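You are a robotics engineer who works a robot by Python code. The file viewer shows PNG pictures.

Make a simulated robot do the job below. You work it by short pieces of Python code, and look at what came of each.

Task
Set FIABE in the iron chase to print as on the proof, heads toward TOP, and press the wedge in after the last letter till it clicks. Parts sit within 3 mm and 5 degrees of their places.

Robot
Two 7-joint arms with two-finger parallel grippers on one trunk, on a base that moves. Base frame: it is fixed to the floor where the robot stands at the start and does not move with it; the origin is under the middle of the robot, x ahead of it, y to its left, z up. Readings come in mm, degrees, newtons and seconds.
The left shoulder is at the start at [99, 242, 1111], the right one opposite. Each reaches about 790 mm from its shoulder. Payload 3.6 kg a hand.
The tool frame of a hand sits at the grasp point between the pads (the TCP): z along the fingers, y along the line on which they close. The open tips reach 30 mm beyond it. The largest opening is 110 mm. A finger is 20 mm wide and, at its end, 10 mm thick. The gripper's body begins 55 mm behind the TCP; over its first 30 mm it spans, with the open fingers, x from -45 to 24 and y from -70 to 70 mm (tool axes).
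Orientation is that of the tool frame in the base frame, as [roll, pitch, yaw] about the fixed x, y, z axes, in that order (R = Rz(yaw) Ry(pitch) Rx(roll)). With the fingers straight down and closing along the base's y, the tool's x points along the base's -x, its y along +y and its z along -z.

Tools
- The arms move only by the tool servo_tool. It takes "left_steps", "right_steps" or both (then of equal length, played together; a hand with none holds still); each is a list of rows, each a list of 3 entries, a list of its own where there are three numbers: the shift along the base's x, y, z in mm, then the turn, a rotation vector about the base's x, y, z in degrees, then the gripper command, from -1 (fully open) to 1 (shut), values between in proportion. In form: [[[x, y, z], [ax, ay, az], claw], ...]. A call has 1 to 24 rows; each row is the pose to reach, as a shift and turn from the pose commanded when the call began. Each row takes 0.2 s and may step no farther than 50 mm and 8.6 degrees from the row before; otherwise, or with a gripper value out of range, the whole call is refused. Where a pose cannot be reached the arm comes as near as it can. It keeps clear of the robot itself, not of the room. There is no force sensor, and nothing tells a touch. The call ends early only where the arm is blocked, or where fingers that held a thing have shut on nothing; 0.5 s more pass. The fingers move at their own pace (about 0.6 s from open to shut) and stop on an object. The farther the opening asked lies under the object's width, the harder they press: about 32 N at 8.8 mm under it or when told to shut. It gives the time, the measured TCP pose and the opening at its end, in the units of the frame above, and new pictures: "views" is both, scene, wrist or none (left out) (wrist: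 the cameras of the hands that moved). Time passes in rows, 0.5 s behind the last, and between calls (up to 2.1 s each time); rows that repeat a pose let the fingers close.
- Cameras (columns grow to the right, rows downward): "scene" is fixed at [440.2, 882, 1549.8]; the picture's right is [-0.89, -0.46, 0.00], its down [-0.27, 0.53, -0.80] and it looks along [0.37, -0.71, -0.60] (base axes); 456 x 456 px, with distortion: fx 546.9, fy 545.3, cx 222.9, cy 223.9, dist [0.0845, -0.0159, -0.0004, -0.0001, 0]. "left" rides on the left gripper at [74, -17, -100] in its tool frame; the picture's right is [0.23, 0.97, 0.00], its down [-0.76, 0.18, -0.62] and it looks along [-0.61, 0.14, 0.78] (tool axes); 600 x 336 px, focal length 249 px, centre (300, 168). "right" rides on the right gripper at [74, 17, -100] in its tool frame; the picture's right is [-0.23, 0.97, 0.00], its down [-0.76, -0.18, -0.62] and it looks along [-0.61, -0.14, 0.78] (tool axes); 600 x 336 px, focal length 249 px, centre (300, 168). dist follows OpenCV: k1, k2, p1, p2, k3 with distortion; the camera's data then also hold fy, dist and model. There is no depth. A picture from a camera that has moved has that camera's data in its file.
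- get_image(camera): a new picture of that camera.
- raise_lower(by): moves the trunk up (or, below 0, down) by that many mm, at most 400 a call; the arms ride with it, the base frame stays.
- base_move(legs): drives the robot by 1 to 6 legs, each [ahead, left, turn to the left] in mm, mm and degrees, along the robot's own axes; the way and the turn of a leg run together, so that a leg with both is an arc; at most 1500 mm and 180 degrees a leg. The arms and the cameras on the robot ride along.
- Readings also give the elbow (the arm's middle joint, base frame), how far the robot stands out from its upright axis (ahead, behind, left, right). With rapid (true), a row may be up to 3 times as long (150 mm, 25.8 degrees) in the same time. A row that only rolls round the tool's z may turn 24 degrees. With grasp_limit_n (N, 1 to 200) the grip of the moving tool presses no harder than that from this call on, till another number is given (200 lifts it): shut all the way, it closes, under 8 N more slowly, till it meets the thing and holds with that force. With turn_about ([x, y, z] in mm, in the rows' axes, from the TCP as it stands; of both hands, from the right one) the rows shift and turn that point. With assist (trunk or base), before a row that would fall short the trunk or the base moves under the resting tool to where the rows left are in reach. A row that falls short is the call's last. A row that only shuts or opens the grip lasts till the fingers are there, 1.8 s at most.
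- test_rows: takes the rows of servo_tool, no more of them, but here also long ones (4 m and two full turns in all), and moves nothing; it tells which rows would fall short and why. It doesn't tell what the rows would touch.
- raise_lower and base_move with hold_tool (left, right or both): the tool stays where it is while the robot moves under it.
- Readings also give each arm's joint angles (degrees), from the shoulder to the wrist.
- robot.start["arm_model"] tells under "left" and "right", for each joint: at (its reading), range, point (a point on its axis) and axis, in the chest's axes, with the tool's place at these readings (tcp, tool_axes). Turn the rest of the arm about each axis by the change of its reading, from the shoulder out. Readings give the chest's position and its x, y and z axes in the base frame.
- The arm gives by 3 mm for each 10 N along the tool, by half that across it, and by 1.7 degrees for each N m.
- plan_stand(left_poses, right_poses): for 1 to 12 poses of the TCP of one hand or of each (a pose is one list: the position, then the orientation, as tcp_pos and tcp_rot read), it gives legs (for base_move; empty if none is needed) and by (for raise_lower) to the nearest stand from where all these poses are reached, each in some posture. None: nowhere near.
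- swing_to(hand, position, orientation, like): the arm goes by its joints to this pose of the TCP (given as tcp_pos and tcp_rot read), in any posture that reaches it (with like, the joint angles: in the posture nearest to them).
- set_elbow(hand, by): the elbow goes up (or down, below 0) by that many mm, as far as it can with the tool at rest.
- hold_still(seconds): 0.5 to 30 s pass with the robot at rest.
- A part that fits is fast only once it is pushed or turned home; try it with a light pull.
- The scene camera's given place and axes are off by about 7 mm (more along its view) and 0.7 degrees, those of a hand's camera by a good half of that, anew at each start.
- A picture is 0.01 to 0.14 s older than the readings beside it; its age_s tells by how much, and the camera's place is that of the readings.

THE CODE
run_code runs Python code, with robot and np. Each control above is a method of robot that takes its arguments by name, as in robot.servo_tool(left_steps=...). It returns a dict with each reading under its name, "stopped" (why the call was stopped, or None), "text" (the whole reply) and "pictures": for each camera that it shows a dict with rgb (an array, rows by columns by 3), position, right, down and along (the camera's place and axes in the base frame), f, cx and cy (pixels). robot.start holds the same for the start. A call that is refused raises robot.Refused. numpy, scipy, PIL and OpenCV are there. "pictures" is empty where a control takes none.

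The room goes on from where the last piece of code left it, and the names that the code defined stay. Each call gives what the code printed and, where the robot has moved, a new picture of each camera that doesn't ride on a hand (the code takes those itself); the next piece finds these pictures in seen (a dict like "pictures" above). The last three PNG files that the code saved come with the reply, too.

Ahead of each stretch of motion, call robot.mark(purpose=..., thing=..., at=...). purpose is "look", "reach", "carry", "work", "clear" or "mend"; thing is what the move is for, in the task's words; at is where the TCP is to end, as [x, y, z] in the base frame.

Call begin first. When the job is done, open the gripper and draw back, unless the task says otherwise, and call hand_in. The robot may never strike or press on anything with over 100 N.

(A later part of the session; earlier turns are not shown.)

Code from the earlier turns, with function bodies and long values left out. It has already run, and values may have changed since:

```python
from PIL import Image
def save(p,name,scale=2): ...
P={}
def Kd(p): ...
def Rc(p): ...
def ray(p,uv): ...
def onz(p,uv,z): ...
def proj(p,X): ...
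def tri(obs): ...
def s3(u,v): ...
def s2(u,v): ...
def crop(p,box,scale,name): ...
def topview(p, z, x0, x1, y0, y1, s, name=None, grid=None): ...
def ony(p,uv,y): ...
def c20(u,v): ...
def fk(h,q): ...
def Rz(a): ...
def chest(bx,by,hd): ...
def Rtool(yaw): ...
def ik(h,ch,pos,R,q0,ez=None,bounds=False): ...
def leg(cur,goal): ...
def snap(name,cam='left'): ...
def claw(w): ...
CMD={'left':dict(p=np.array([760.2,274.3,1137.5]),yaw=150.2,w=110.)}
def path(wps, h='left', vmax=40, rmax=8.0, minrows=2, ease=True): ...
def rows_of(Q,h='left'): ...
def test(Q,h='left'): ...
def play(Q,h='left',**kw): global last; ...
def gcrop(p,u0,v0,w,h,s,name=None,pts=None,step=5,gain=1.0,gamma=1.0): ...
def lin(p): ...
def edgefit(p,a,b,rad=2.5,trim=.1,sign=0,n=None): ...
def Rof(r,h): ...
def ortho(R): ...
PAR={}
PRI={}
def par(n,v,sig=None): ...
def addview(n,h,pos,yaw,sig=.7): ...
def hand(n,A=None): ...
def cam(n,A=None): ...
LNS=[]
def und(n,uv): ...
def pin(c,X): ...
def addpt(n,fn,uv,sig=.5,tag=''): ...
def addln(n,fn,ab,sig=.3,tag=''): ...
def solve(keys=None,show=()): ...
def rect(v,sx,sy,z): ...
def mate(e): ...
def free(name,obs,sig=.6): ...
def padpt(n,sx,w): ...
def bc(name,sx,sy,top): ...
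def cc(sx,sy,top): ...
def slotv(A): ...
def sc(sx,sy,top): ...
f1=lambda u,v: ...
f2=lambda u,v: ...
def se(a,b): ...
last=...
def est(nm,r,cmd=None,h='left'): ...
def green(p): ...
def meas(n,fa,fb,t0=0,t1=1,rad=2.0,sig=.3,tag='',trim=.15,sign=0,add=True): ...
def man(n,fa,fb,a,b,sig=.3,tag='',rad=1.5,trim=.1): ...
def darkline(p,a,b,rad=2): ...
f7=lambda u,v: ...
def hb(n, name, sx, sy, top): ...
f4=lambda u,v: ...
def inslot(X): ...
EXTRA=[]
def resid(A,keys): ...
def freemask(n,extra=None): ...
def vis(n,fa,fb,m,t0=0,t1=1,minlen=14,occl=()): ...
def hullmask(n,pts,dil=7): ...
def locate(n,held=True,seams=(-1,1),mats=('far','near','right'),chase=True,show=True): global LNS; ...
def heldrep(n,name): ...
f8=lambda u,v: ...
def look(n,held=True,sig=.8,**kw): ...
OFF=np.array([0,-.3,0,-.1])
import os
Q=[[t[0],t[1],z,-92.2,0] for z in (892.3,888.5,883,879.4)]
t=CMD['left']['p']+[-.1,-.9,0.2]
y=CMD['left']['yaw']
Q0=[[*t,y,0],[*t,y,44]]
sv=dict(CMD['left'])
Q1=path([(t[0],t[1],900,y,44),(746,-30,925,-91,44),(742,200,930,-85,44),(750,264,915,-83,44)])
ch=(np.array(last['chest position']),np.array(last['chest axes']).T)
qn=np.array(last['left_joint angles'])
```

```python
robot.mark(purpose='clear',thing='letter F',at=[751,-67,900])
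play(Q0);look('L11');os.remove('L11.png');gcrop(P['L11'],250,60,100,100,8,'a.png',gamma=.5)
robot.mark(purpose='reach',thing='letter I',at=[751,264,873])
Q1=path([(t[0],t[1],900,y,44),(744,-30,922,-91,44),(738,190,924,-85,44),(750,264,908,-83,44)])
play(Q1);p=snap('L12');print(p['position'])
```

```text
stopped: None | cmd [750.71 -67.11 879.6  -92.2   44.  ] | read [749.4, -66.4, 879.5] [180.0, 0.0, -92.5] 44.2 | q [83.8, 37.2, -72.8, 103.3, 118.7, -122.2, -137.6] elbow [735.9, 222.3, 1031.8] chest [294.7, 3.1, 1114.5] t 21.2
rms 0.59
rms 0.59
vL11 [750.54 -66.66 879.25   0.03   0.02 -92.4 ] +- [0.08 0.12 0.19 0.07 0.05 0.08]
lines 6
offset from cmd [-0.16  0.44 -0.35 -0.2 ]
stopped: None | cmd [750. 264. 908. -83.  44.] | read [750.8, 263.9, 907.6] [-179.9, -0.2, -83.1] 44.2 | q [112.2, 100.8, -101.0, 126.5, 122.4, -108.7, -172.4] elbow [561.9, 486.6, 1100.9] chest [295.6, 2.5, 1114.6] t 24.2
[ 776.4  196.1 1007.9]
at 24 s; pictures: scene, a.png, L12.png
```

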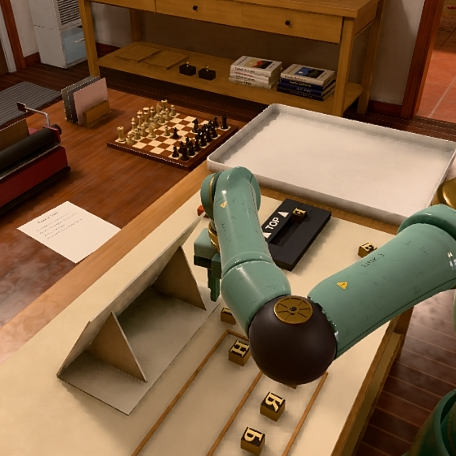

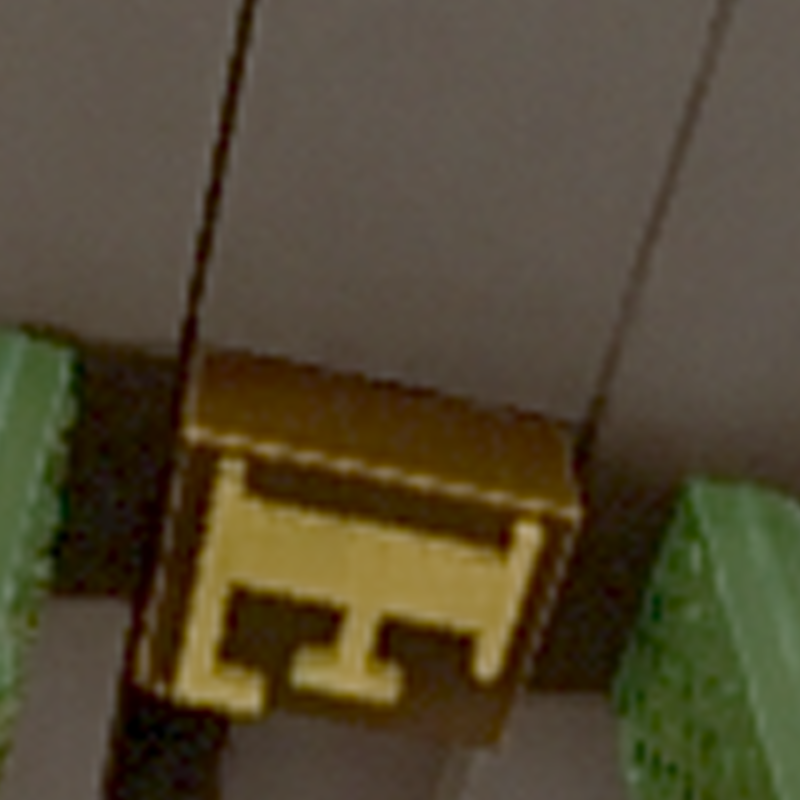

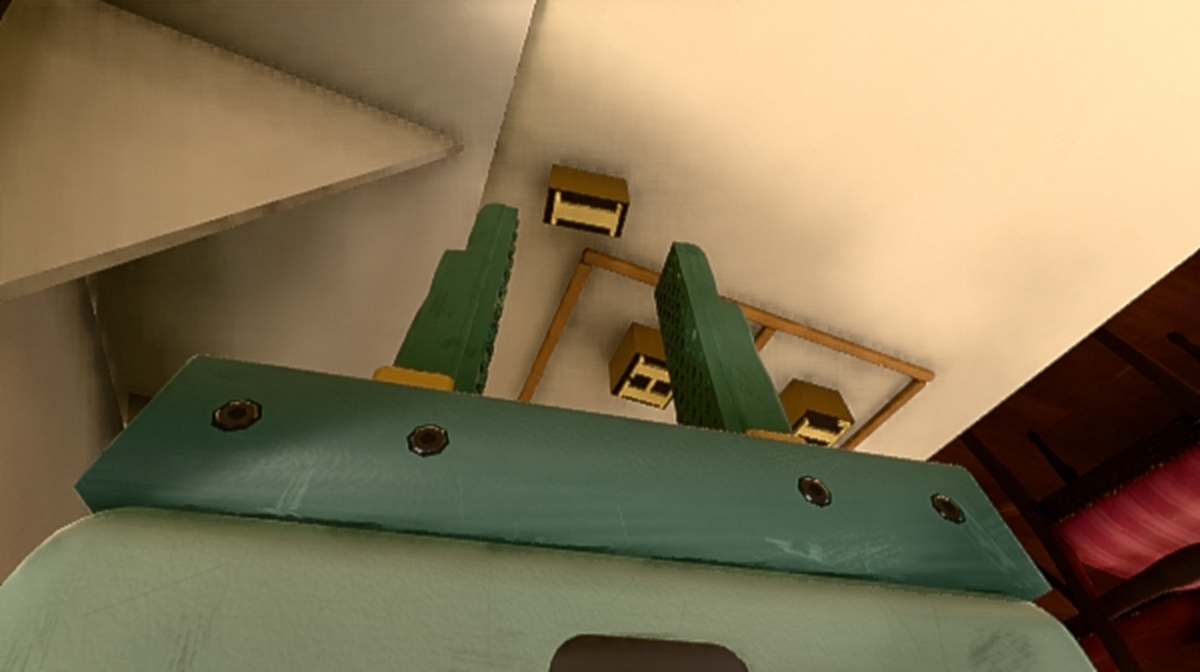

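```python
addview('L12','left',[750.4,264.3,907.9],-83.1,.4)
def boxfit(n,name,cf,rad=1.5,sig=.3,mask=None,tag=None):
    # cf(sx,sy,top)->fn ; measures silhouette edges and visible top edges
    tag=tag or 'box'+name;LNS[:]=[l for l in LNS if not(l[0]==n and l[4]==tag)]
    m=(green(P[n])==0) if mask is None else mask
    o=cam(n)['position'];c0=cf(0,0,.5)(PAR)
    side={k:np.dot(cf(*k,.5)(PAR)-c0,o-cf(*k,.5)(PAR))/np.linalg.norm(cf(*k,.5)(PAR)-c0)/np.linalg.norm(o-c0) for k in [(1,0),(-1,0),(0,1),(0,-1)]}
    E=[]
    for k,v in side.items():
        a,b=((k[0],1),(k[0],-1)) if k[0] else ((1,k[1]),(-1,k[1]))
        if v>.2: E+=[((*a,0),(*b,0))]
        elif v<0: E+=[((*a,1),(*b,1))]
    for sx in(1,-1):
        for sy in(1,-1):
            if side[(sx,0)]*side[(0,sy)]<0: E.append(((sx,sy,0),(sx,sy,1)))
    k=0
    for a,b in E:
        for u,v in vis(n,cf(*a),cf(*b),m,minlen=6):
            r_=edgefit(P[n],u,v,rad=rad,trim=.18)
            if r_ and r_[1]<.3: addln(n,se(cf(*a),cf(*b)),r_[0],sig,tag);k+=1
    return k
def overlay(n,cf,s=10,half=32,gamma=.7):
    pts=pin(cam(n),[cf(a,b,t)(PAR) for a in(1,-1) for b in(1,-1) for t in(0,1)]);c=pts.mean(0)
    return gcrop(P[n],c[0]-half,c[1]-half,2*half,2*half,s,pts=pts,gamma=gamma)
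par('I',[751.5,265,7,13.7],5);par('A',[540,-59.5,-156,25],5);par('E',[587.5,-26,60,21.7],5);par('B',[865,121.5,-132,22.5],5)
tb=lambda name:(lambda sx,sy,t:bc(name,sx,sy,t))
SETS={'I':['L12','L1','L0'],'A':['L0','L6'],'E':['L0','L6','L7','L10'],'B':['L1','L6']}
for rad in (2.5,1.3):
    for nm,vs in SETS.items(): print(nm,[boxfit(n,nm,tb(nm),rad,.4) for n in vs])
    solve(['I','A','E','B','vL12'],show=['I','A','E','B','vL12'])
Image.fromarray(np.vstack([np.hstack([overlay(n,tb(nm),7) for n,nm in row]) for row in [[('L12','I'),('L1','I'),('L6','A')],[('L7','E'),('L6','E'),('L6','B')]]])).save('a.png')
```

```text
I [5, 2, 4]
A [6, 6]
E [5, 6, 6, 6]
B [5, 6]
rms 0.78
I [751.71 264.86   7.91  12.72] +- [0.37 0.35 0.82 0.3 ]
A [ 539.45  -58.76 -154.8    25.29] +- [0.16 0.17 0.74 0.36]
E [587.9  -26.06  59.92  21.25] +- [0.14 0.11 0.52 0.32]
B [ 864.75  122.46 -133.61   23.19] +- [0.22 0.27 1.19 0.47]
vL12 [750.09 264.6  908.04   0.02   0.01 -83.09] +- [0.35 0.33 0.37 0.08 0.08 0.12]
I [6, 2, 4]
A [5, 6]
E [6, 5, 6, 6]
B [4, 5]
rms 0.58
I [751.91 264.8    8.    12.87] +- [0.27 0.25 0.73 0.27]
A [ 539.46  -58.77 -154.82   25.3 ] +- [0.17 0.17 0.81 0.37]
E [587.83 -25.98  59.82  21.44] +- [0.14 0.11 0.5  0.32]
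B [ 864.64  122.42 -133.92   23.27] +- [0.22 0.27 1.2  0.47]
vL12 [750.28 264.55 908.03   0.01   0.   -83.09] +- [0.27 0.27 0.37 0.08 0.08 0.12]
at 24 s; pictures: a.png
```

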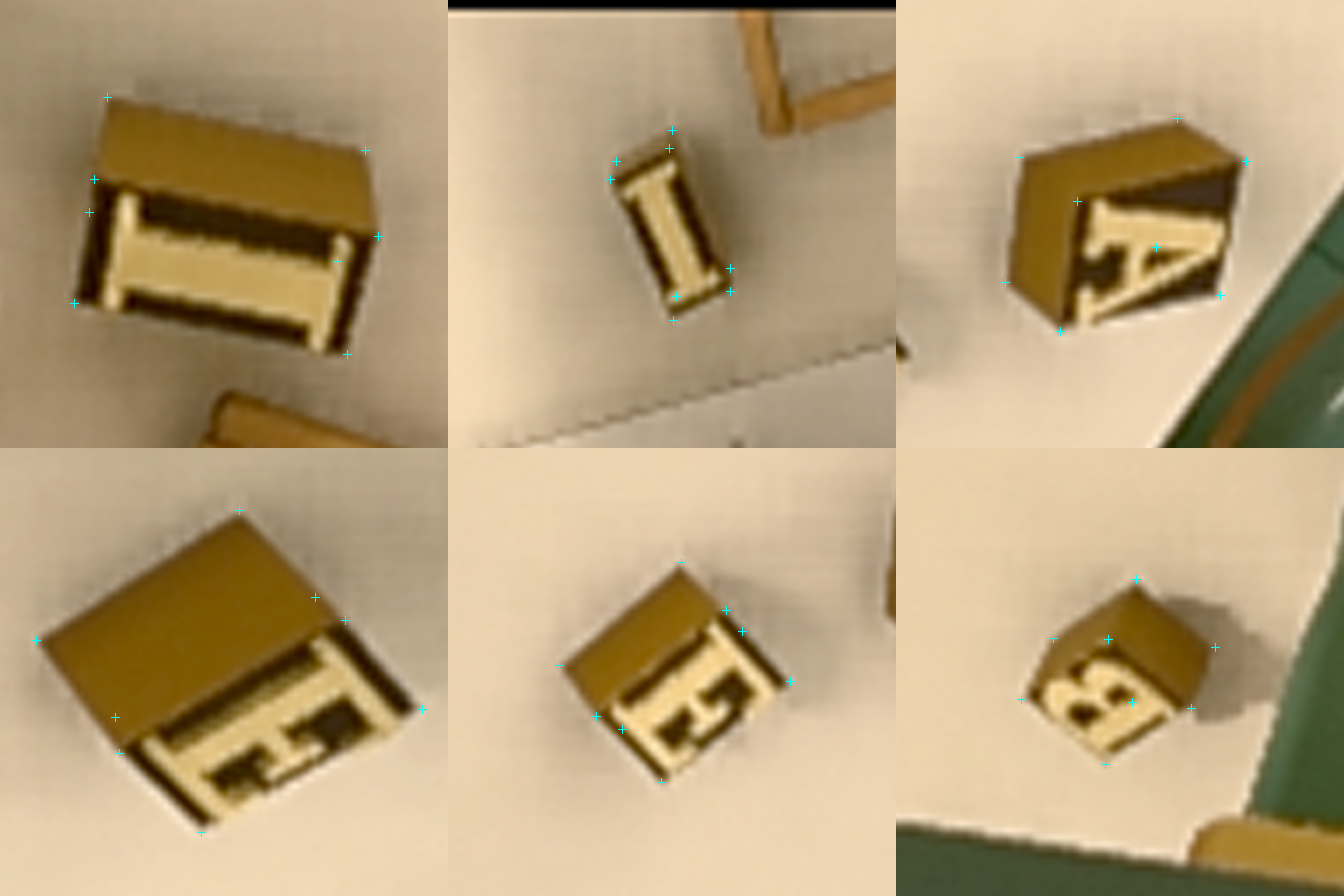

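```python
def slotw(x,y,z=0):
    v=slotv(PAR);return np.array([v[0],v[1],0])+Rz(v[2])@[x,y,0]+[0,0,z]
g=[751.6,264.3,872.8,-82]
Q=np.vstack([path([(*g,40)],vmax=22),[[*g,0]]]);test(Q);r=play(Q)
snap('L13');os.remove('L13.png');gcrop(P['L13'],260,88,75,75,10,'a.png',gamma=.7)
if r['stopped'] is None and 26<r['left_gripper_width']<28.5:
    h=slotw(0,-32.5,895)
    robot.mark(purpose='carry',thing='letter I',at=[float(v) for v in slotw(0,-35.3,880).round()])
    Q=path([(749,261,900,-82,0),(740,200,918,-83.5,0),(749,-10,918,-91,0),(h[0],h[1]+3,905,-92.2,0),(*h,-92.2,0)])
    test(Q);play(Q);OFF=np.array([0,0,0,-.17]);look('L14')
    gcrop(P['L14'],250,50,100,110,10,'b.png',gamma=.5)
```

```text
4 rows: every row is in reach
stopped: None | cmd [751.6 264.3 872.8 -82.    0. ] | read [752.2, 264.9, 872.2] [180.0, 0.0, -82.1] 27.0 | q [136.3, 102.3, -128.8, 125.0, 116.0, -108.4, -172.4] elbow [563.0, 485.6, 1067.9] chest [295.1, 3.1, 1116.3] t 25.6
10 rows: every row is in reach
stopped: None | cmd [751.71 -46.04 895.   -92.2    0.  ] | read [751.3, -47.4, 895.0] [180.0, 0.0, -92.0] 27.0 | q [117.7, 39.4, -114.7, 106.7, 122.3, -86.1, -153.4] elbow [742.4, 232.4, 1168.0] chest [295.3, 3.1, 1115.7] t 28.1
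rms 0.61
rms 0.61
vL14 [751.7  -47.24 894.11   0.05   0.12 -92.09] +- [0.09 0.2  0.24 0.07 0.06 0.07]
lines 6
offset from cmd [-0.01 -1.2  -0.89  0.11]
at 28 s; pictures: scene, a.png, L14.png, b.png
```

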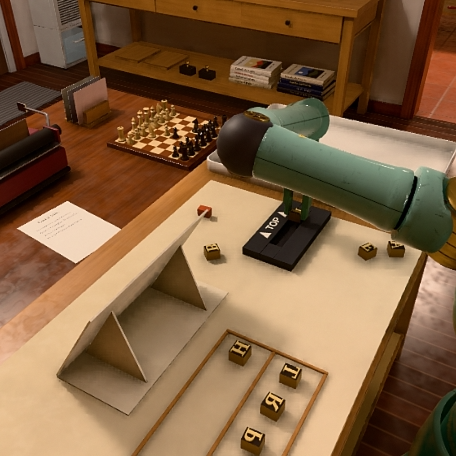

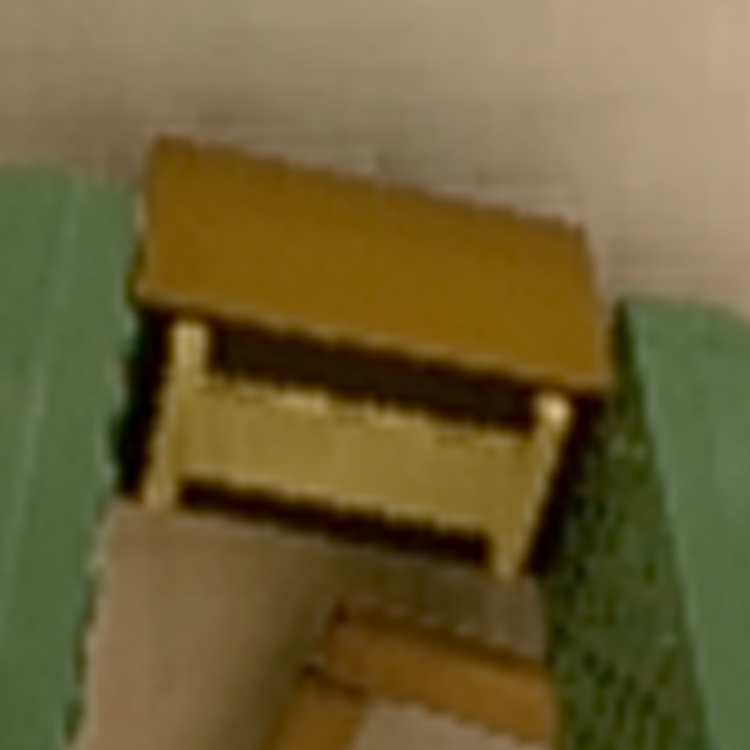

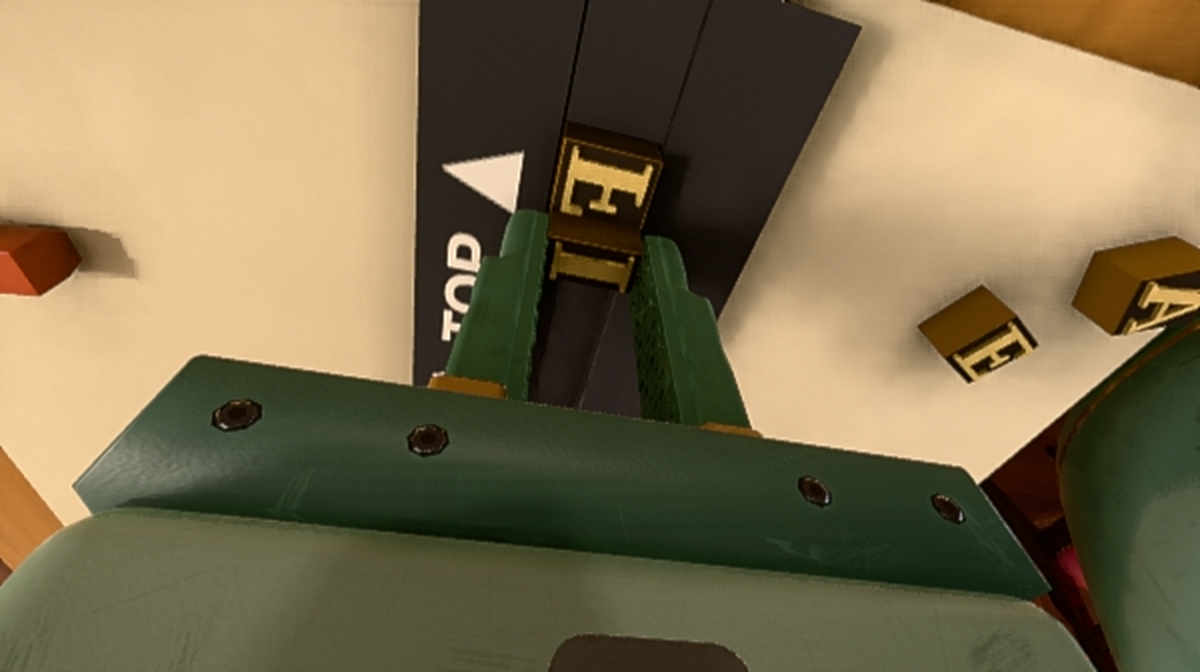

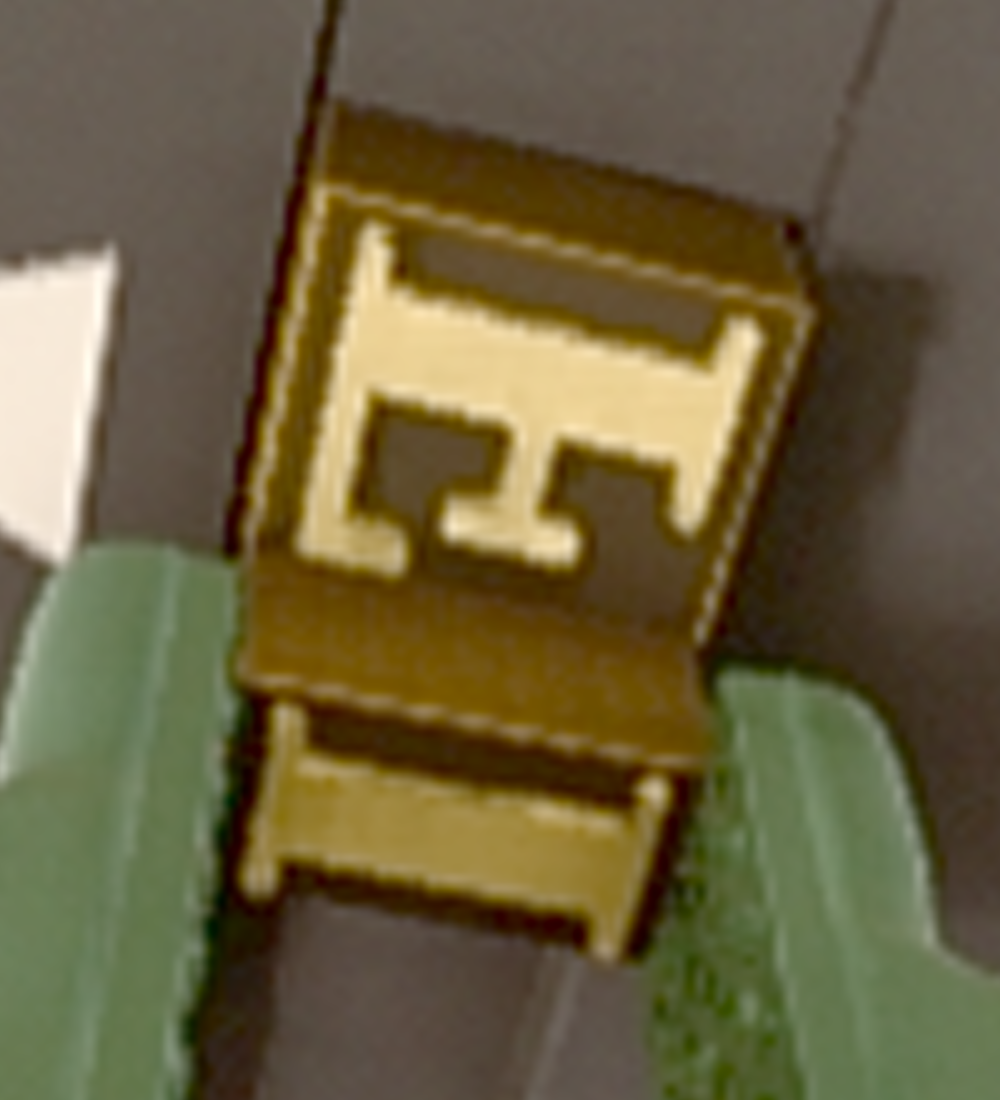

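```python
def heldfit(n,name,pos,yaw):
    addview(n,'left',pos,yaw,.45)
    par('h'+name,[0,0.05,pos[2]-PAR['zt'][0],0.3,0],[1.5,.15,2,.25,.4])
    EXTRA.append(lambda A:np.array([(hb(n,name,sx,0,0)(A)[2]-A['zt'][0])/.1 for sx in (1,-1)]))
    cf=lambda *a:hb(n,name,*a)
    for rad in (2.5,1.2):
        LNS[:]=[l for l in LNS if not(l[0]==n and l[4]=='held')]
        for a,b,sg in [((1,-1,0),(1,1,0),-1),((1,-1,1),(1,1,1),-1),((1,1,0),(1,1,.7),0),((-1,-1,1),(-1,1,1),1)]:
            meas(n,cf(*a),cf(*b),rad=rad,sig=.25,tag='held',sign=sg)
        solve(['h'+name,name,'v'+n],show=['h'+name,name] if rad<2 else [])
    return overlay(n,cf,10)
im=heldfit('L13','I',[751.8,264.6,872.6],-82.1)
X=heldrep('L14','I')
def top_in_slot(n,uvs,z=None):
    z=z or PAR['zt'][0]+PAR['ch'][5]-11.5+PAR['blk'][1]
    return np.array([inslot(onz(cam(n),uv,z)) for uv in uvs])
print(top_in_slot('L14',[(250+u/10,50+v/10) for u,v in [(314,178),(818,304),(244,545),(703,645)]]))
print(top_in_slot('L11',[(250+u/8,60+v/8) for u,v in [(183,430),(583,511),(137,692),(500,752)]]))
Image.fromarray(np.hstack([im,overlay('L14',lambda *a:hb('L14','I',*a),10,gamma=.5)])).save('a.png')
```

```text
rms 0.58
rms 0.59
hI [ 0.62  0.05 43.75  0.29 -0.1 ] +- [0.23 0.12 0.39 0.21 0.26]
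I [751.91 264.8    8.    12.86] +- [0.1  0.13 0.72 0.14]
held corners in slot
 [[-13.91 -40.76   3.16]
 [ 13.76 -40.66   3.1 ]
 [-13.96 -27.9    3.19]
 [ 13.72 -27.8    3.13]] centre [ -0.1  -34.28   3.15]
[[ 14.36 -63.25  10.36]
 [-14.22 -63.1   10.36]
 [ 14.28 -41.66  10.36]
 [-14.   -41.69  10.36]]
[[ 14.19 -62.65  10.36]
 [-13.97 -62.82  10.36]
 [ 13.93 -40.93  10.36]
 [-13.8  -41.62  10.36]]
at 28 s; pictures: a.png
```

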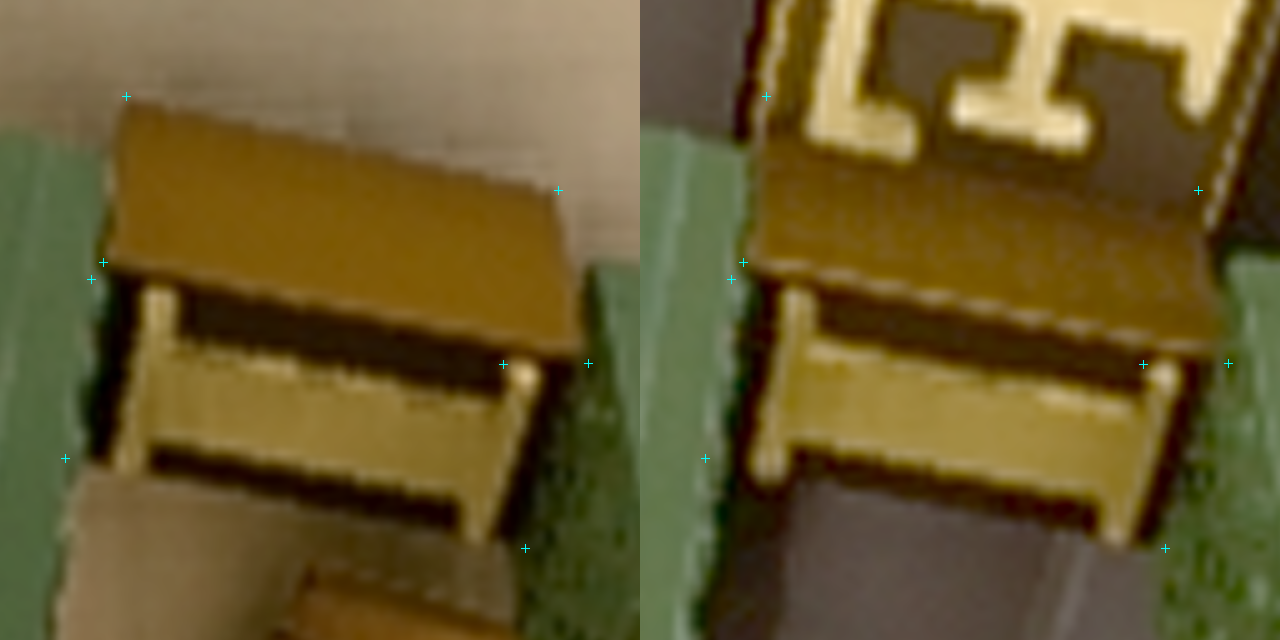

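```python
t=CMD['left']['p'].copy();y=-92.4
Q=[[t[0]+.1,t[1],891.5,y,0],[t[0]+.1,t[1]-.3,885,y,0],[t[0],t[1]-1.3,880.0,y,0]]
play(Q);look('L15');X=heldrep('L15','I');os.remove('L15.png')
gcrop(P['L15'],250,50,100,110,10,'a.png',gamma=.5)
```

```text
stopped: None | cmd [751.71 -47.34 880.   -92.4    0.  ] | read [751.1, -45.1, 890.0] [-179.7, -0.5, -92.6] 27.1 | q [116.5, 39.4, -114.4, 106.3, 121.0, -85.4, -154.2] elbow [740.4, 228.7, 1165.9] chest [293.5, 3.9, 1116.7] t 28.8
rms 0.71
rms 0.65
vL15 [751.66 -47.78 883.61  -0.02  -0.01 -92.6 ] +- [0.12 0.22 0.45 0.08 0.08 0.09]
lines 4
offset from cmd [-0.06 -0.44  3.61 -0.2 ]
held corners in slot
 [[-13.89 -41.23  -7.37]
 [ 13.78 -41.37  -7.36]
 [-13.83 -28.37  -7.35]
 [ 13.85 -28.52  -7.34]] centre [ -0.02 -34.87  -7.36]
at 29 s; pictures: scene, a.png
```

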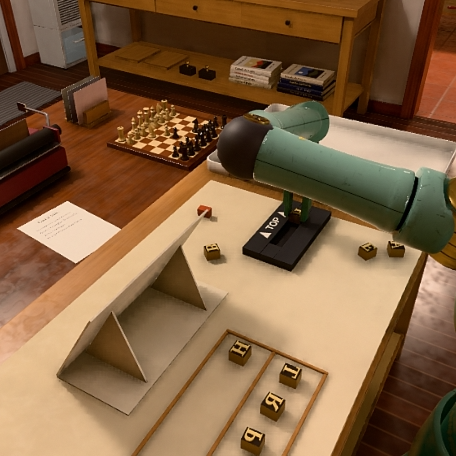

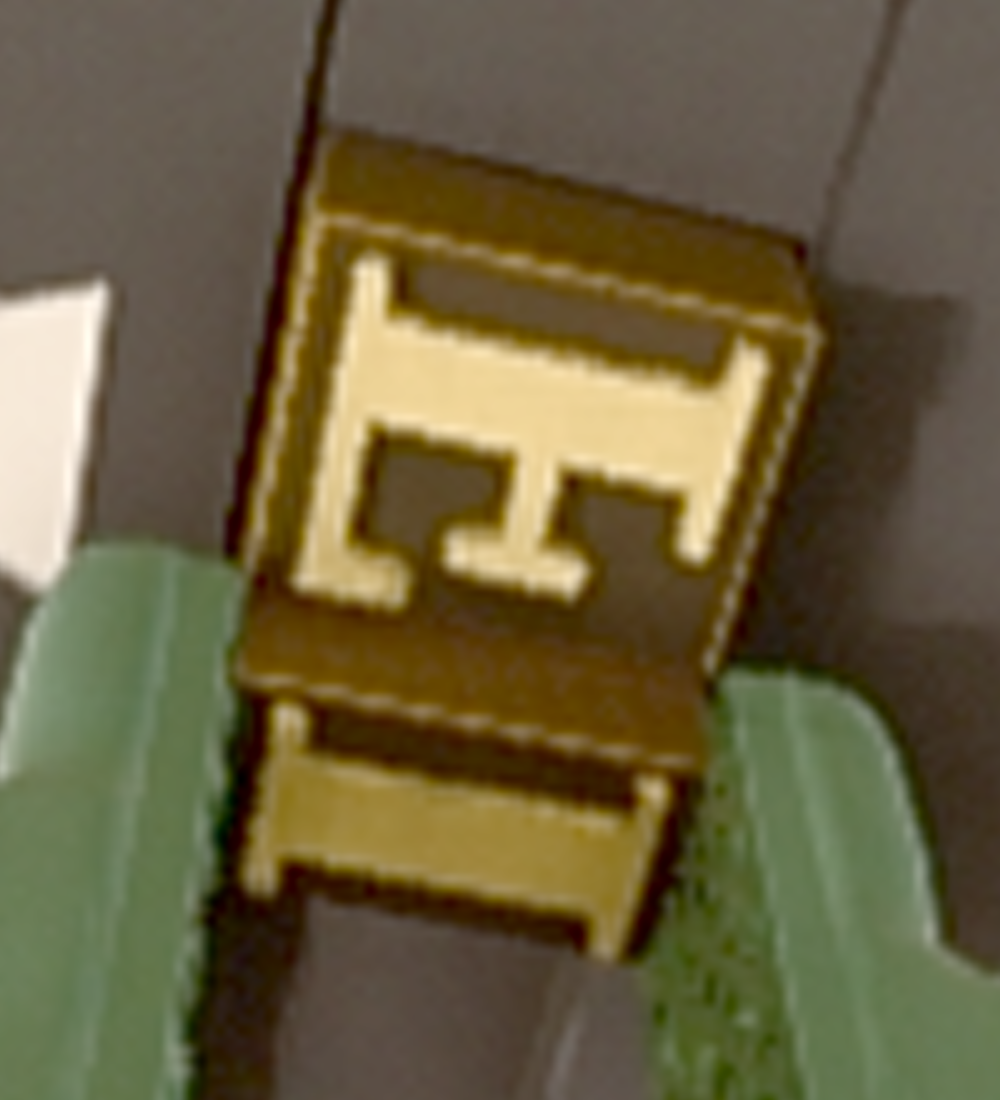

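```python
addview('L15','left',[751.2,-45.4,889.3],-92.6,1.5);PRI['vL15'][1][3:]=.5;PAR['vL15'][3:5]=[-.4,-.25]
locate('L15');locate('L15');X=heldrep('L15','I')
t_,R_=hand('L15');print('tips',np.array([inslot(t_+R_@[sx*10,sy*13.5,30]) for sx in(1,-1) for sy in (1,-1)]))
for z in (10.5,11.5,12.5): print(top_in_slot('L15',[(250+u/10,50+v/10) for u,v in [(311,208),(826,328)]],847.24+z))
print(P['L15']['position'])
```

```text
rms 0.59
rms 0.6
vL15 [751.51 -46.46 889.65  -0.43  -0.09 -92.3 ] +- [0.12 0.17 0.27 0.16 0.09 0.07]
lines 7
rms 0.6
rms 0.6
vL15 [751.5  -46.42 889.7   -0.43  -0.1  -92.28] +- [0.12 0.17 0.27 0.16 0.09 0.07]
lines 7
held corners in slot
 [[-13.99 -40.26  -1.25]
 [ 13.68 -40.26  -1.19]
 [-14.   -27.41  -1.32]
 [ 13.67 -27.4   -1.27]] centre [ -0.16 -33.83  -1.26]
tips [[-13.58 -43.18  12.53]
 [ 13.42 -43.04  12.59]
 [-13.69 -23.19  12.38]
 [ 13.31 -23.04  12.44]]
[[ 14.1  -62.53  10.52]
 [-14.26 -62.73  10.52]]
[[ 14.12 -62.84  11.52]
 [-14.03 -63.04  11.52]]
[[ 14.14 -63.15  12.52]
 [-13.8  -63.35  12.52]]
[ 765.3 -120.6  989.6]
at 29 s; pictures: none, as the robot has not moved
```

```python
robot.mark(purpose='mend',thing='letter I',at=[752,-44,881])
y=-92.4
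Q=[[751.8,-46.3,891.8,y,0],[751.95,-43.4,891.5,y,0],[751.95,-43.4,886,y,0],[751.95,-43.4,880.8,y,0]]
play(Q);look('L16');X=heldrep('L16','I');os.remove('L16.png')
gcrop(P['L16'],250,50,100,110,10,'a.png',gamma=.5)
```

```text
stopped: None | cmd [751.95 -43.4  880.8  -92.4    0.  ] | read [750.6, -43.2, 879.9] [180.0, 0.1, -92.5] 27.0 | q [115.6, 39.9, -114.5, 106.7, 120.0, -85.3, -154.1] elbow [741.7, 233.3, 1156.6] chest [294.8, 2.9, 1115.8] t 30.1
rms 0.59
rms 0.59
vL16 [751.99 -43.77 880.86   0.03   0.09 -92.45] +- [0.09 0.19 0.19 0.07 0.05 0.07]
lines 6
offset from cmd [ 0.04 -0.37  0.06 -0.05]
held corners in slot
 [[-13.8  -37.2  -10.1 ]
 [ 13.87 -37.28 -10.14]
 [-13.77 -24.35 -10.07]
 [ 13.9  -24.42 -10.12]] centre [  0.05 -30.81 -10.11]
at 30 s; pictures: scene, a.png
```

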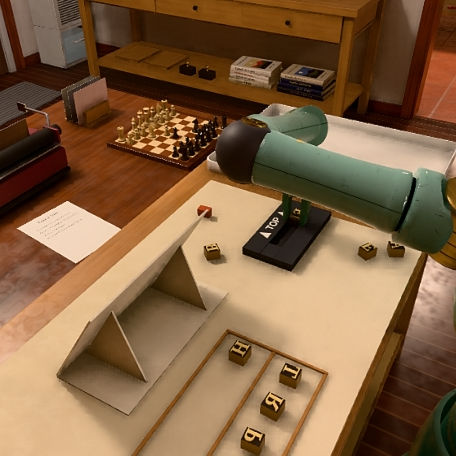

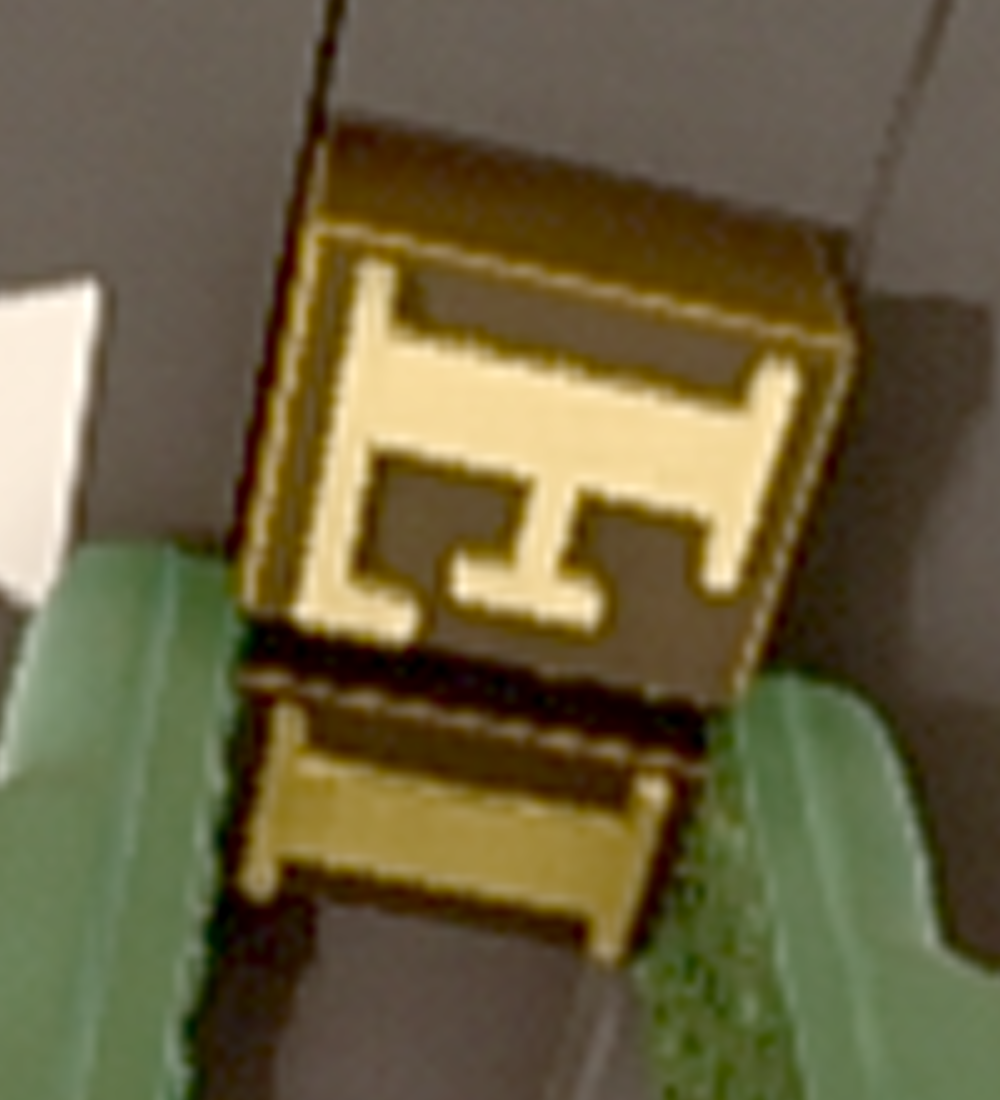

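```python
t=CMD['left']['p'].copy();y=CMD['left']['yaw']
sv=dict(CMD['left']);CMD['left']=dict(p=t,yaw=y,w=44)
Q1=path([(t[0]-.5,t[1],902,y,44),(715,-46,925,-88,46),(580,-56,925,-70,48),(539.5,-58.8,908,-64.8,48)]);CMD['left']=sv
Q0=[[*t,y,44]]
tx=test(np.vstack([Q0,Q1,[[539.5,-58.8,872.5,-64.8,44]]]))
if 'every row' in tx:
    robot.mark(purpose='clear',thing='letter I',at=[752,-44,902]);play(Q0)
    robot.mark(purpose='reach',thing='letter A',at=[539,-59,873]);play(Q1)
    OFF=np.array([0,-.2,0,-.1]);look('L17',held=False,sig=.5,seams=(),mats=('near','right'),chase=False)
```

```text
10 rows: every row is in reach
stopped: None | cmd [751.95 -43.4  880.8  -92.4   44.  ] | read [751.4, -42.2, 880.5] [179.9, 0.1, -92.5] 44.1 | q [115.6, 40.0, -114.5, 106.8, 120.0, -85.3, -154.1] elbow [739.4, 233.1, 1156.5] chest [294.8, 2.9, 1115.8] t 30.6
stopped: None | cmd [539.5 -58.8 908.  -64.8  48. ] | read [539.4, -58.1, 907.1] [-179.8, -0.1, -64.6] 47.2 | q [129.3, 18.4, -116.6, 135.6, 116.1, -71.1, -85.6] elbow [710.4, 129.4, 1238.6] chest [294.9, 3.0, 1115.7] t 32.8
rms 0.59
rms 0.59
vL17 [539.77 -58.79 907.86   0.01  -0.01 -64.9 ] +- [0.31 0.16 0.46 0.08 0.08 0.1 ]
lines 2
offset from cmd [ 0.27  0.01 -0.14 -0.1 ]
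at 33 s; pictures: scene, L17.png
```

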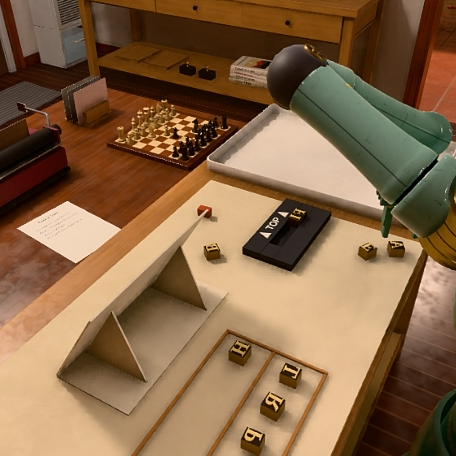

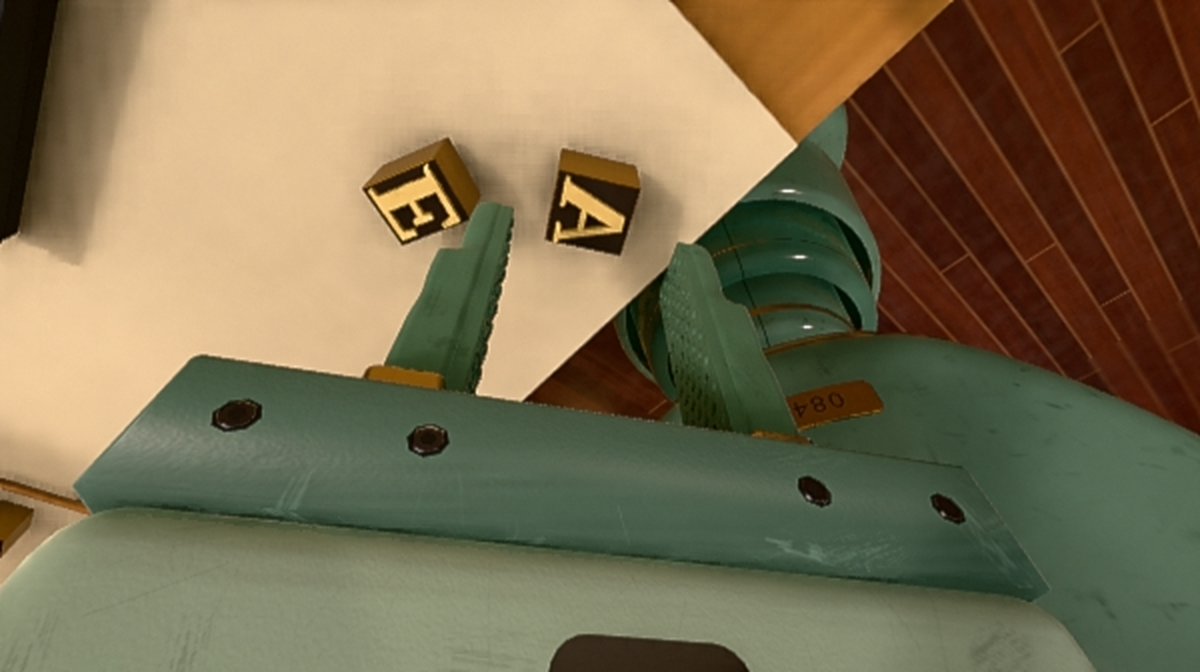

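```python
for rad in (2.5,1.3):
    print([boxfit('L17',nm,tb(nm),rad,.3) for nm in 'AE']);solve(['A','E','vL17'],show=['A','E','vL17'] if rad<2 else [])
off=PAR['vL17'][:2]-CMD['left']['p'][:2]
g=[*(PAR['A'][:2]-off),872.8,PAR['A'][2]+90+.1];print(g)
assert abs(g[0]-539.5)<2 and abs(g[1]+58.8)<2
Q=np.vstack([path([(*g,38)],vmax=22),[[*g,0]]]);test(Q);r=play(Q)
snap('L18');os.remove('L18.png');Image.fromarray(heldfit('L18','A',[*PAR['A'][:2],872.7],g[3]-.1)).save('a.png')
h=slotw(0,-8.5,895)
Q=path([(g[0]+2,g[1]+1,897,g[3]+2,0),(590,-45,925,-30,0),(715,-14,925,55,0),(h[0]-2,h[1]+6,912,82,0),(*h,87.6,0)],rmax=8.3);print(Q)
tx=test(Q)
if r['stopped'] is None and 26<r['left_gripper_width']<28.5 and 'every row' in tx:
    robot.mark(purpose='carry',thing='letter A',at=[float(v) for v in slotw(0,-15,881).round()])
    play(Q);look('L19',seams=(1,));X=heldrep('L19','A')
    gcrop(P['L19'],240,0,120,200,6,'b.png',gamma=.5)
```

```text
[5, 5]
rms 0.63
[5, 5]
rms 0.6
A [ 539.36  -58.73 -154.92   25.55] +- [0.13 0.11 0.42 0.2 ]
E [587.86 -25.98  59.66  22.02] +- [0.11 0.09 0.4  0.19]
vL17 [539.65 -58.78 907.67   0.    -0.02 -64.88] +- [0.15 0.14 0.24 0.08 0.08 0.09]
[np.float64(539.21117856944), np.float64(-58.75006458334535), 872.8, np.float64(-64.81947053559296)]
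4 rows: every row is in reach
stopped: None | cmd [539.21 -58.75 872.8  -64.82   0.  ] | read [540.3, -58.2, 871.2] [-179.8, 0.0, -64.7] 27.5 | q [124.8, 16.4, -120.7, 134.8, 107.9, -68.7, -83.2] elbow [715.1, 115.9, 1216.2] chest [295.0, 2.7, 1115.4] t 34.2
rms 0.59
rms 0.59
hA [-0.04  0.1  43.67  0.32 -0.01] +- [0.21 0.11 0.36 0.21 0.21]
A [ 539.36  -58.73 -154.92   25.59] +- [0.09 0.09 0.41 0.13]
[[540.48 -58.08 892.46 -63.5    0.  ]
 [550.91 -54.72 911.11 -55.61   0.  ]
 [563.29 -51.55 918.88 -47.43   0.  ]
 [575.95 -48.47 923.21 -39.24   0.  ]
 [588.43 -45.4  924.97 -31.06   0.  ]
 [600.58 -42.12 925.   -22.88   0.  ]
 [612.81 -38.46 925.   -14.69   0.  ]
 [625.07 -34.56 925.    -6.51   0.  ]
 [637.35 -30.58 925.     1.67   0.  ]
 [649.6  -26.69 925.     9.86   0.  ]
 [661.78 -23.05 925.    18.04   0.  ]
 [673.86 -19.82 925.    26.22   0.  ]
 [685.8  -17.15 925.    34.41   0.  ]
 [697.57 -15.2  925.    42.59   0.  ]
 [709.13 -14.15 925.    50.77   0.  ]
 [720.82 -14.03 924.73  58.96   0.  ]
 [733.79 -14.35 922.45  67.14   0.  ]
 [745.14 -15.08 917.73  75.32   0.  ]
 [751.5  -16.91 909.2   83.51   0.  ]
 [752.8  -22.07 895.    87.6    0.  ]]
20 rows: every row is in reach
stopped: None | cmd [752.8  -22.07 895.    87.6    0.  ] | read [753.1, -22.1, 895.4] [179.9, -0.2, 87.6] 27.5 | q [126.5, 40.3, -125.8, 110.2, 123.1, -78.0, 21.4] elbow [729.0, 245.6, 1198.6] chest [295.6, 4.1, 1115.9] t 38.7
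rms 0.6
rms 0.6
vL19 [753.01 -21.6  894.59  -0.    -0.13  87.62] +- [0.13 0.49 0.21 0.07 0.05 0.08]
lines 4
offset from cmd [ 0.21  0.46 -0.41  0.02]
held corners in slot
 [[ 14.24   4.7    3.74]
 [-13.43   4.76   3.68]
 [ 14.2  -20.88   3.74]
 [-13.47 -20.83   3.68]] centre [ 0.38 -8.06  3.71]
at 39 s; pictures: scene, a.png, L19.png, b.png
```

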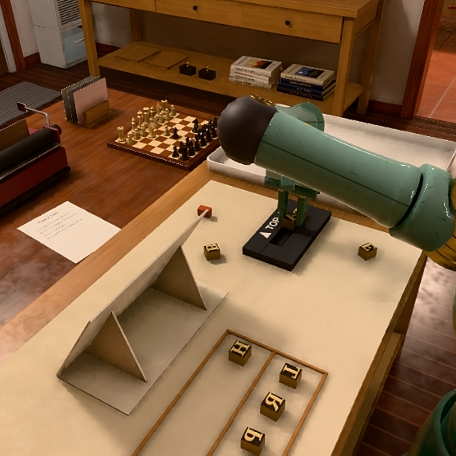

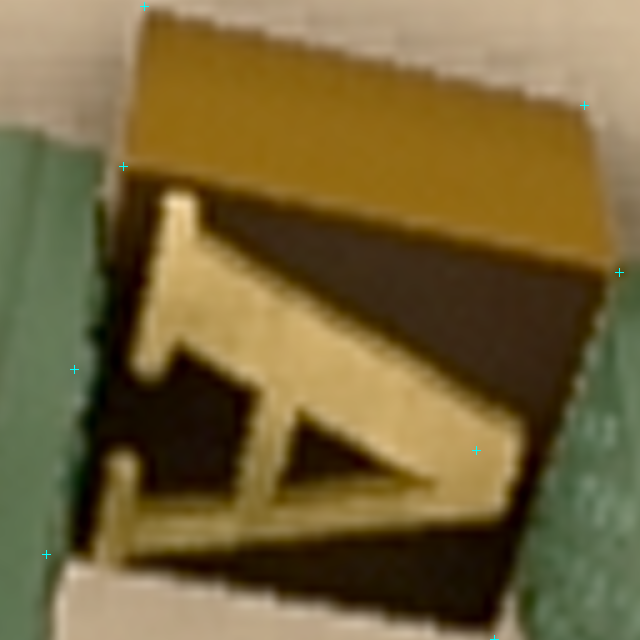

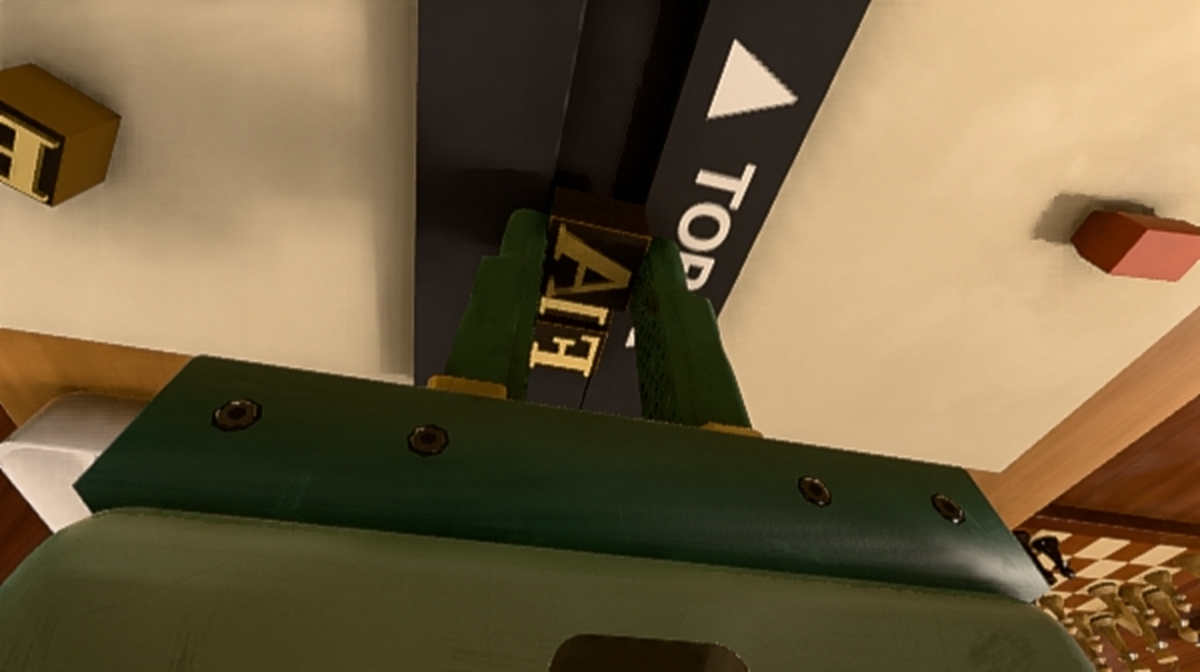

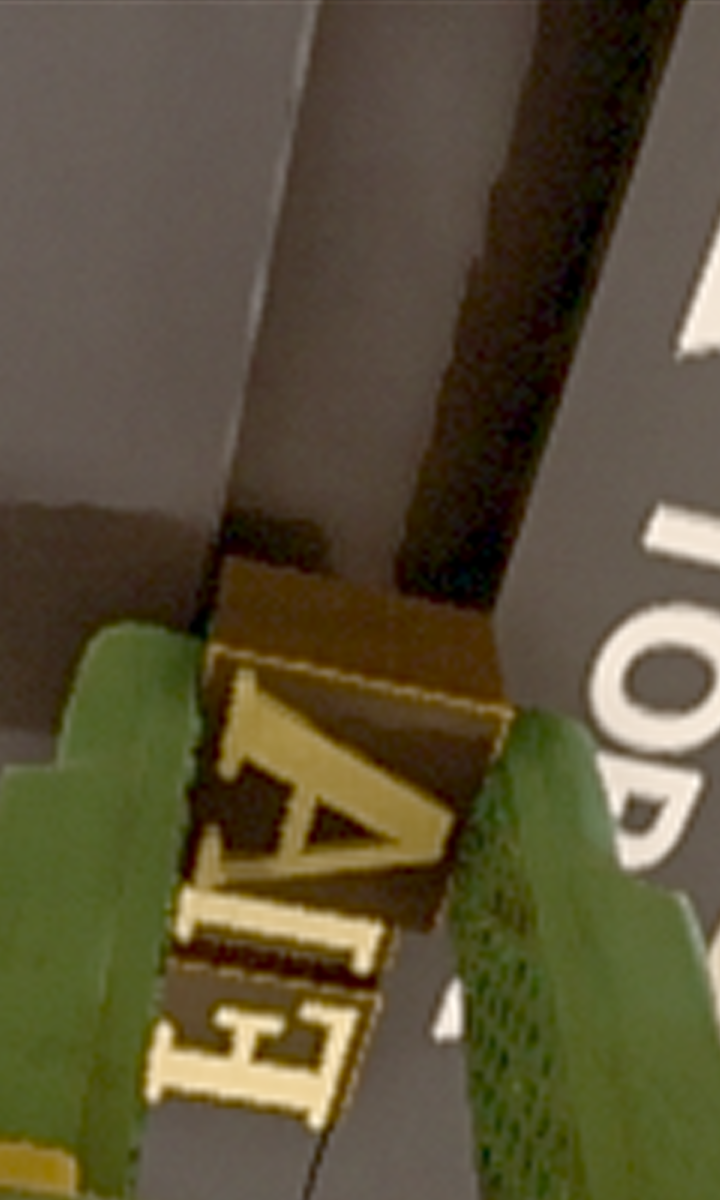

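```python
print([inslot(onz(cam('L19'),s2(*uv),847.5)) for uv in [(735,37),(707,120),(799,100)]])
print([inslot(onz(cam('L14'),s2(*uv),847.5)) for uv in [(524,150),(516,213),(441,165)]])
par('tri',[20.5,42.5,32,10.5,.3],[2,2,2,2,.5]) # base x, tip x, centre |y|, half width, height
def tc(side,k):
    def f(A):
        a=A['tri'];v=slotv(A);x,y=[(a[0],side*a[2]-a[3]),(a[0],side*a[2]+a[3]),(a[1],side*a[2])][k]
        return np.array([v[0],v[1],A['zt'][0]+A['ch'][5]+a[4]])+Rz(v[2])@[x,y,0]
    return f
def marks(n,rad,held=True,empty=None,wall=False):
    LNS[:]=[l for l in LNS if not(l[0]==n and l[4]=='tri')];m=freemask(n,None if held else False)
    for side in(1,-1):
        for k in range(3):
            fa,fb=tc(side,k),tc(side,(k+1)%3)
            for a,b in vis(n,fa,fb,m,.2,.8,minlen=7):
                o=edgefit(P[n],a,b,rad=rad,trim=0)
                if o and o[1]<.25: addln(n,se(fa,fb),o[0],.3,'tri')
    if empty is not None:
        fa,fb=sc(1,-1,1),sc(1,1,1)
        for a,b in vis(n,fa,fb,m,empty,.98):
            o=edgefit(P[n],a,b,rad=rad,trim=0.03)
            if o and o[1]<.25: addln(n,se(fa,fb),o[0],.3,'tri')
for rad in (3,1.3):
    for n in ['L6','L7','L8','L10','L14','L16']: marks(n,rad)
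    marks('L19',rad,empty=.6);solve(['tri','vL19'],show=['tri','vL19'])
import time;t0=time.time()
solve(['left','zt','mat','ch','slot','tri','vL19','vL14','vL16','vL7','vL8','vL9','vL10','vL11','vL6','vL1','hA','hF','hI','blk'],show=['left','zt','ch','slot','tri','vL19','hA','blk']);print(time.time()-t0)
X=heldrep('L19','A')
fb=lambda u,v:(240+u/6,v/6)
print(top_in_slot('L19',[fb(*uv) for uv in [(165,958),(380,993),(336,1128)]],859))
print('near rim',[inslot(onz(cam('L19'),fb(*uv),847.24)) for uv in [(316,30),(232,480)]])
print(top_in_slot('L16',[(250+u/10,50+v/10) for u,v in [(308,220),(858,340),(243,612),(742,708),(238,672),(712,765)]],859))
```

```text
[array([24.88, 53.07,  0.28]), array([25.28, 32.1 ,  0.28]), array([48.47, 43.02,  0.28])]
[array([ 24.54, -53.58,   0.28]), array([ 24.11, -33.37,   0.28]), array([ 47.85, -43.47,   0.28])]
rms 0.63
tri [23.86 41.72 35.52  8.6   0.23] +- [0.24 1.7  0.89 0.96 0.5 ]
vL19 [752.89 -21.67 894.52  -0.01  -0.15  87.64] +- [0.13 0.49 0.21 0.07 0.05 0.08]
rms 0.63
tri [24.51 41.24 36.8   8.25  0.26] +- [0.16 1.7  0.88 1.02 0.45]
vL19 [752.88 -21.68 894.51  -0.01  -0.15  87.64] +- [0.13 0.49 0.21 0.07 0.05 0.08]
rms 0.62
left [-1.39  0.53 -1.54  0.19 -0.88 -0.48] +- [0.1  0.07 0.14 0.02 0.01 0.02]
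zt [828.92] +- [0.15]
ch [753.2  -13.48  -2.61 110.05 209.34  18.31] +- [0.08 0.16 0.04 0.2  0.32 0.25]
slot [  0.05  -0.2   29.86 127.95  11.43] +- [0.05 0.28 0.08 0.52 0.63]
tri [24.48 41.25 36.76  8.27  0.28] +- [0.18 1.7  0.92 1.02 0.46]
vL19 [752.94 -21.67 894.61   0.    -0.13  87.63] +- [0.17 0.5  0.23 0.07 0.05 0.08]
hA [-0.04  0.11 43.63  0.32  0.04] +- [0.11 0.1  0.16 0.21 0.21]
blk [27.58 21.72] +- [0.07 0.11]
4.021011590957642
held corners in slot
 [[ 14.08   4.75   3.79]
 [-13.5    4.8    3.73]
 [ 14.05 -20.83   3.77]
 [-13.54 -20.79   3.71]] centre [ 0.27 -8.02  3.75]
[[-11.8  -40.4   11.77]
 [ 13.48 -39.95  11.77]
 [ 13.35 -62.21  11.77]]
near rim [array([-14.22,  49.77,   0.01]), array([-14.15,  11.02,   0.01])]
[[ 14.53 -62.24  11.77]
 [-13.48 -62.7   11.77]
 [ 14.06 -41.14  11.77]
 [-13.83 -41.62  11.77]
 [ 13.72 -37.56  11.77]
 [-13.23 -37.82  11.77]]
at 39 s; pictures: none, as the robot has not moved
```

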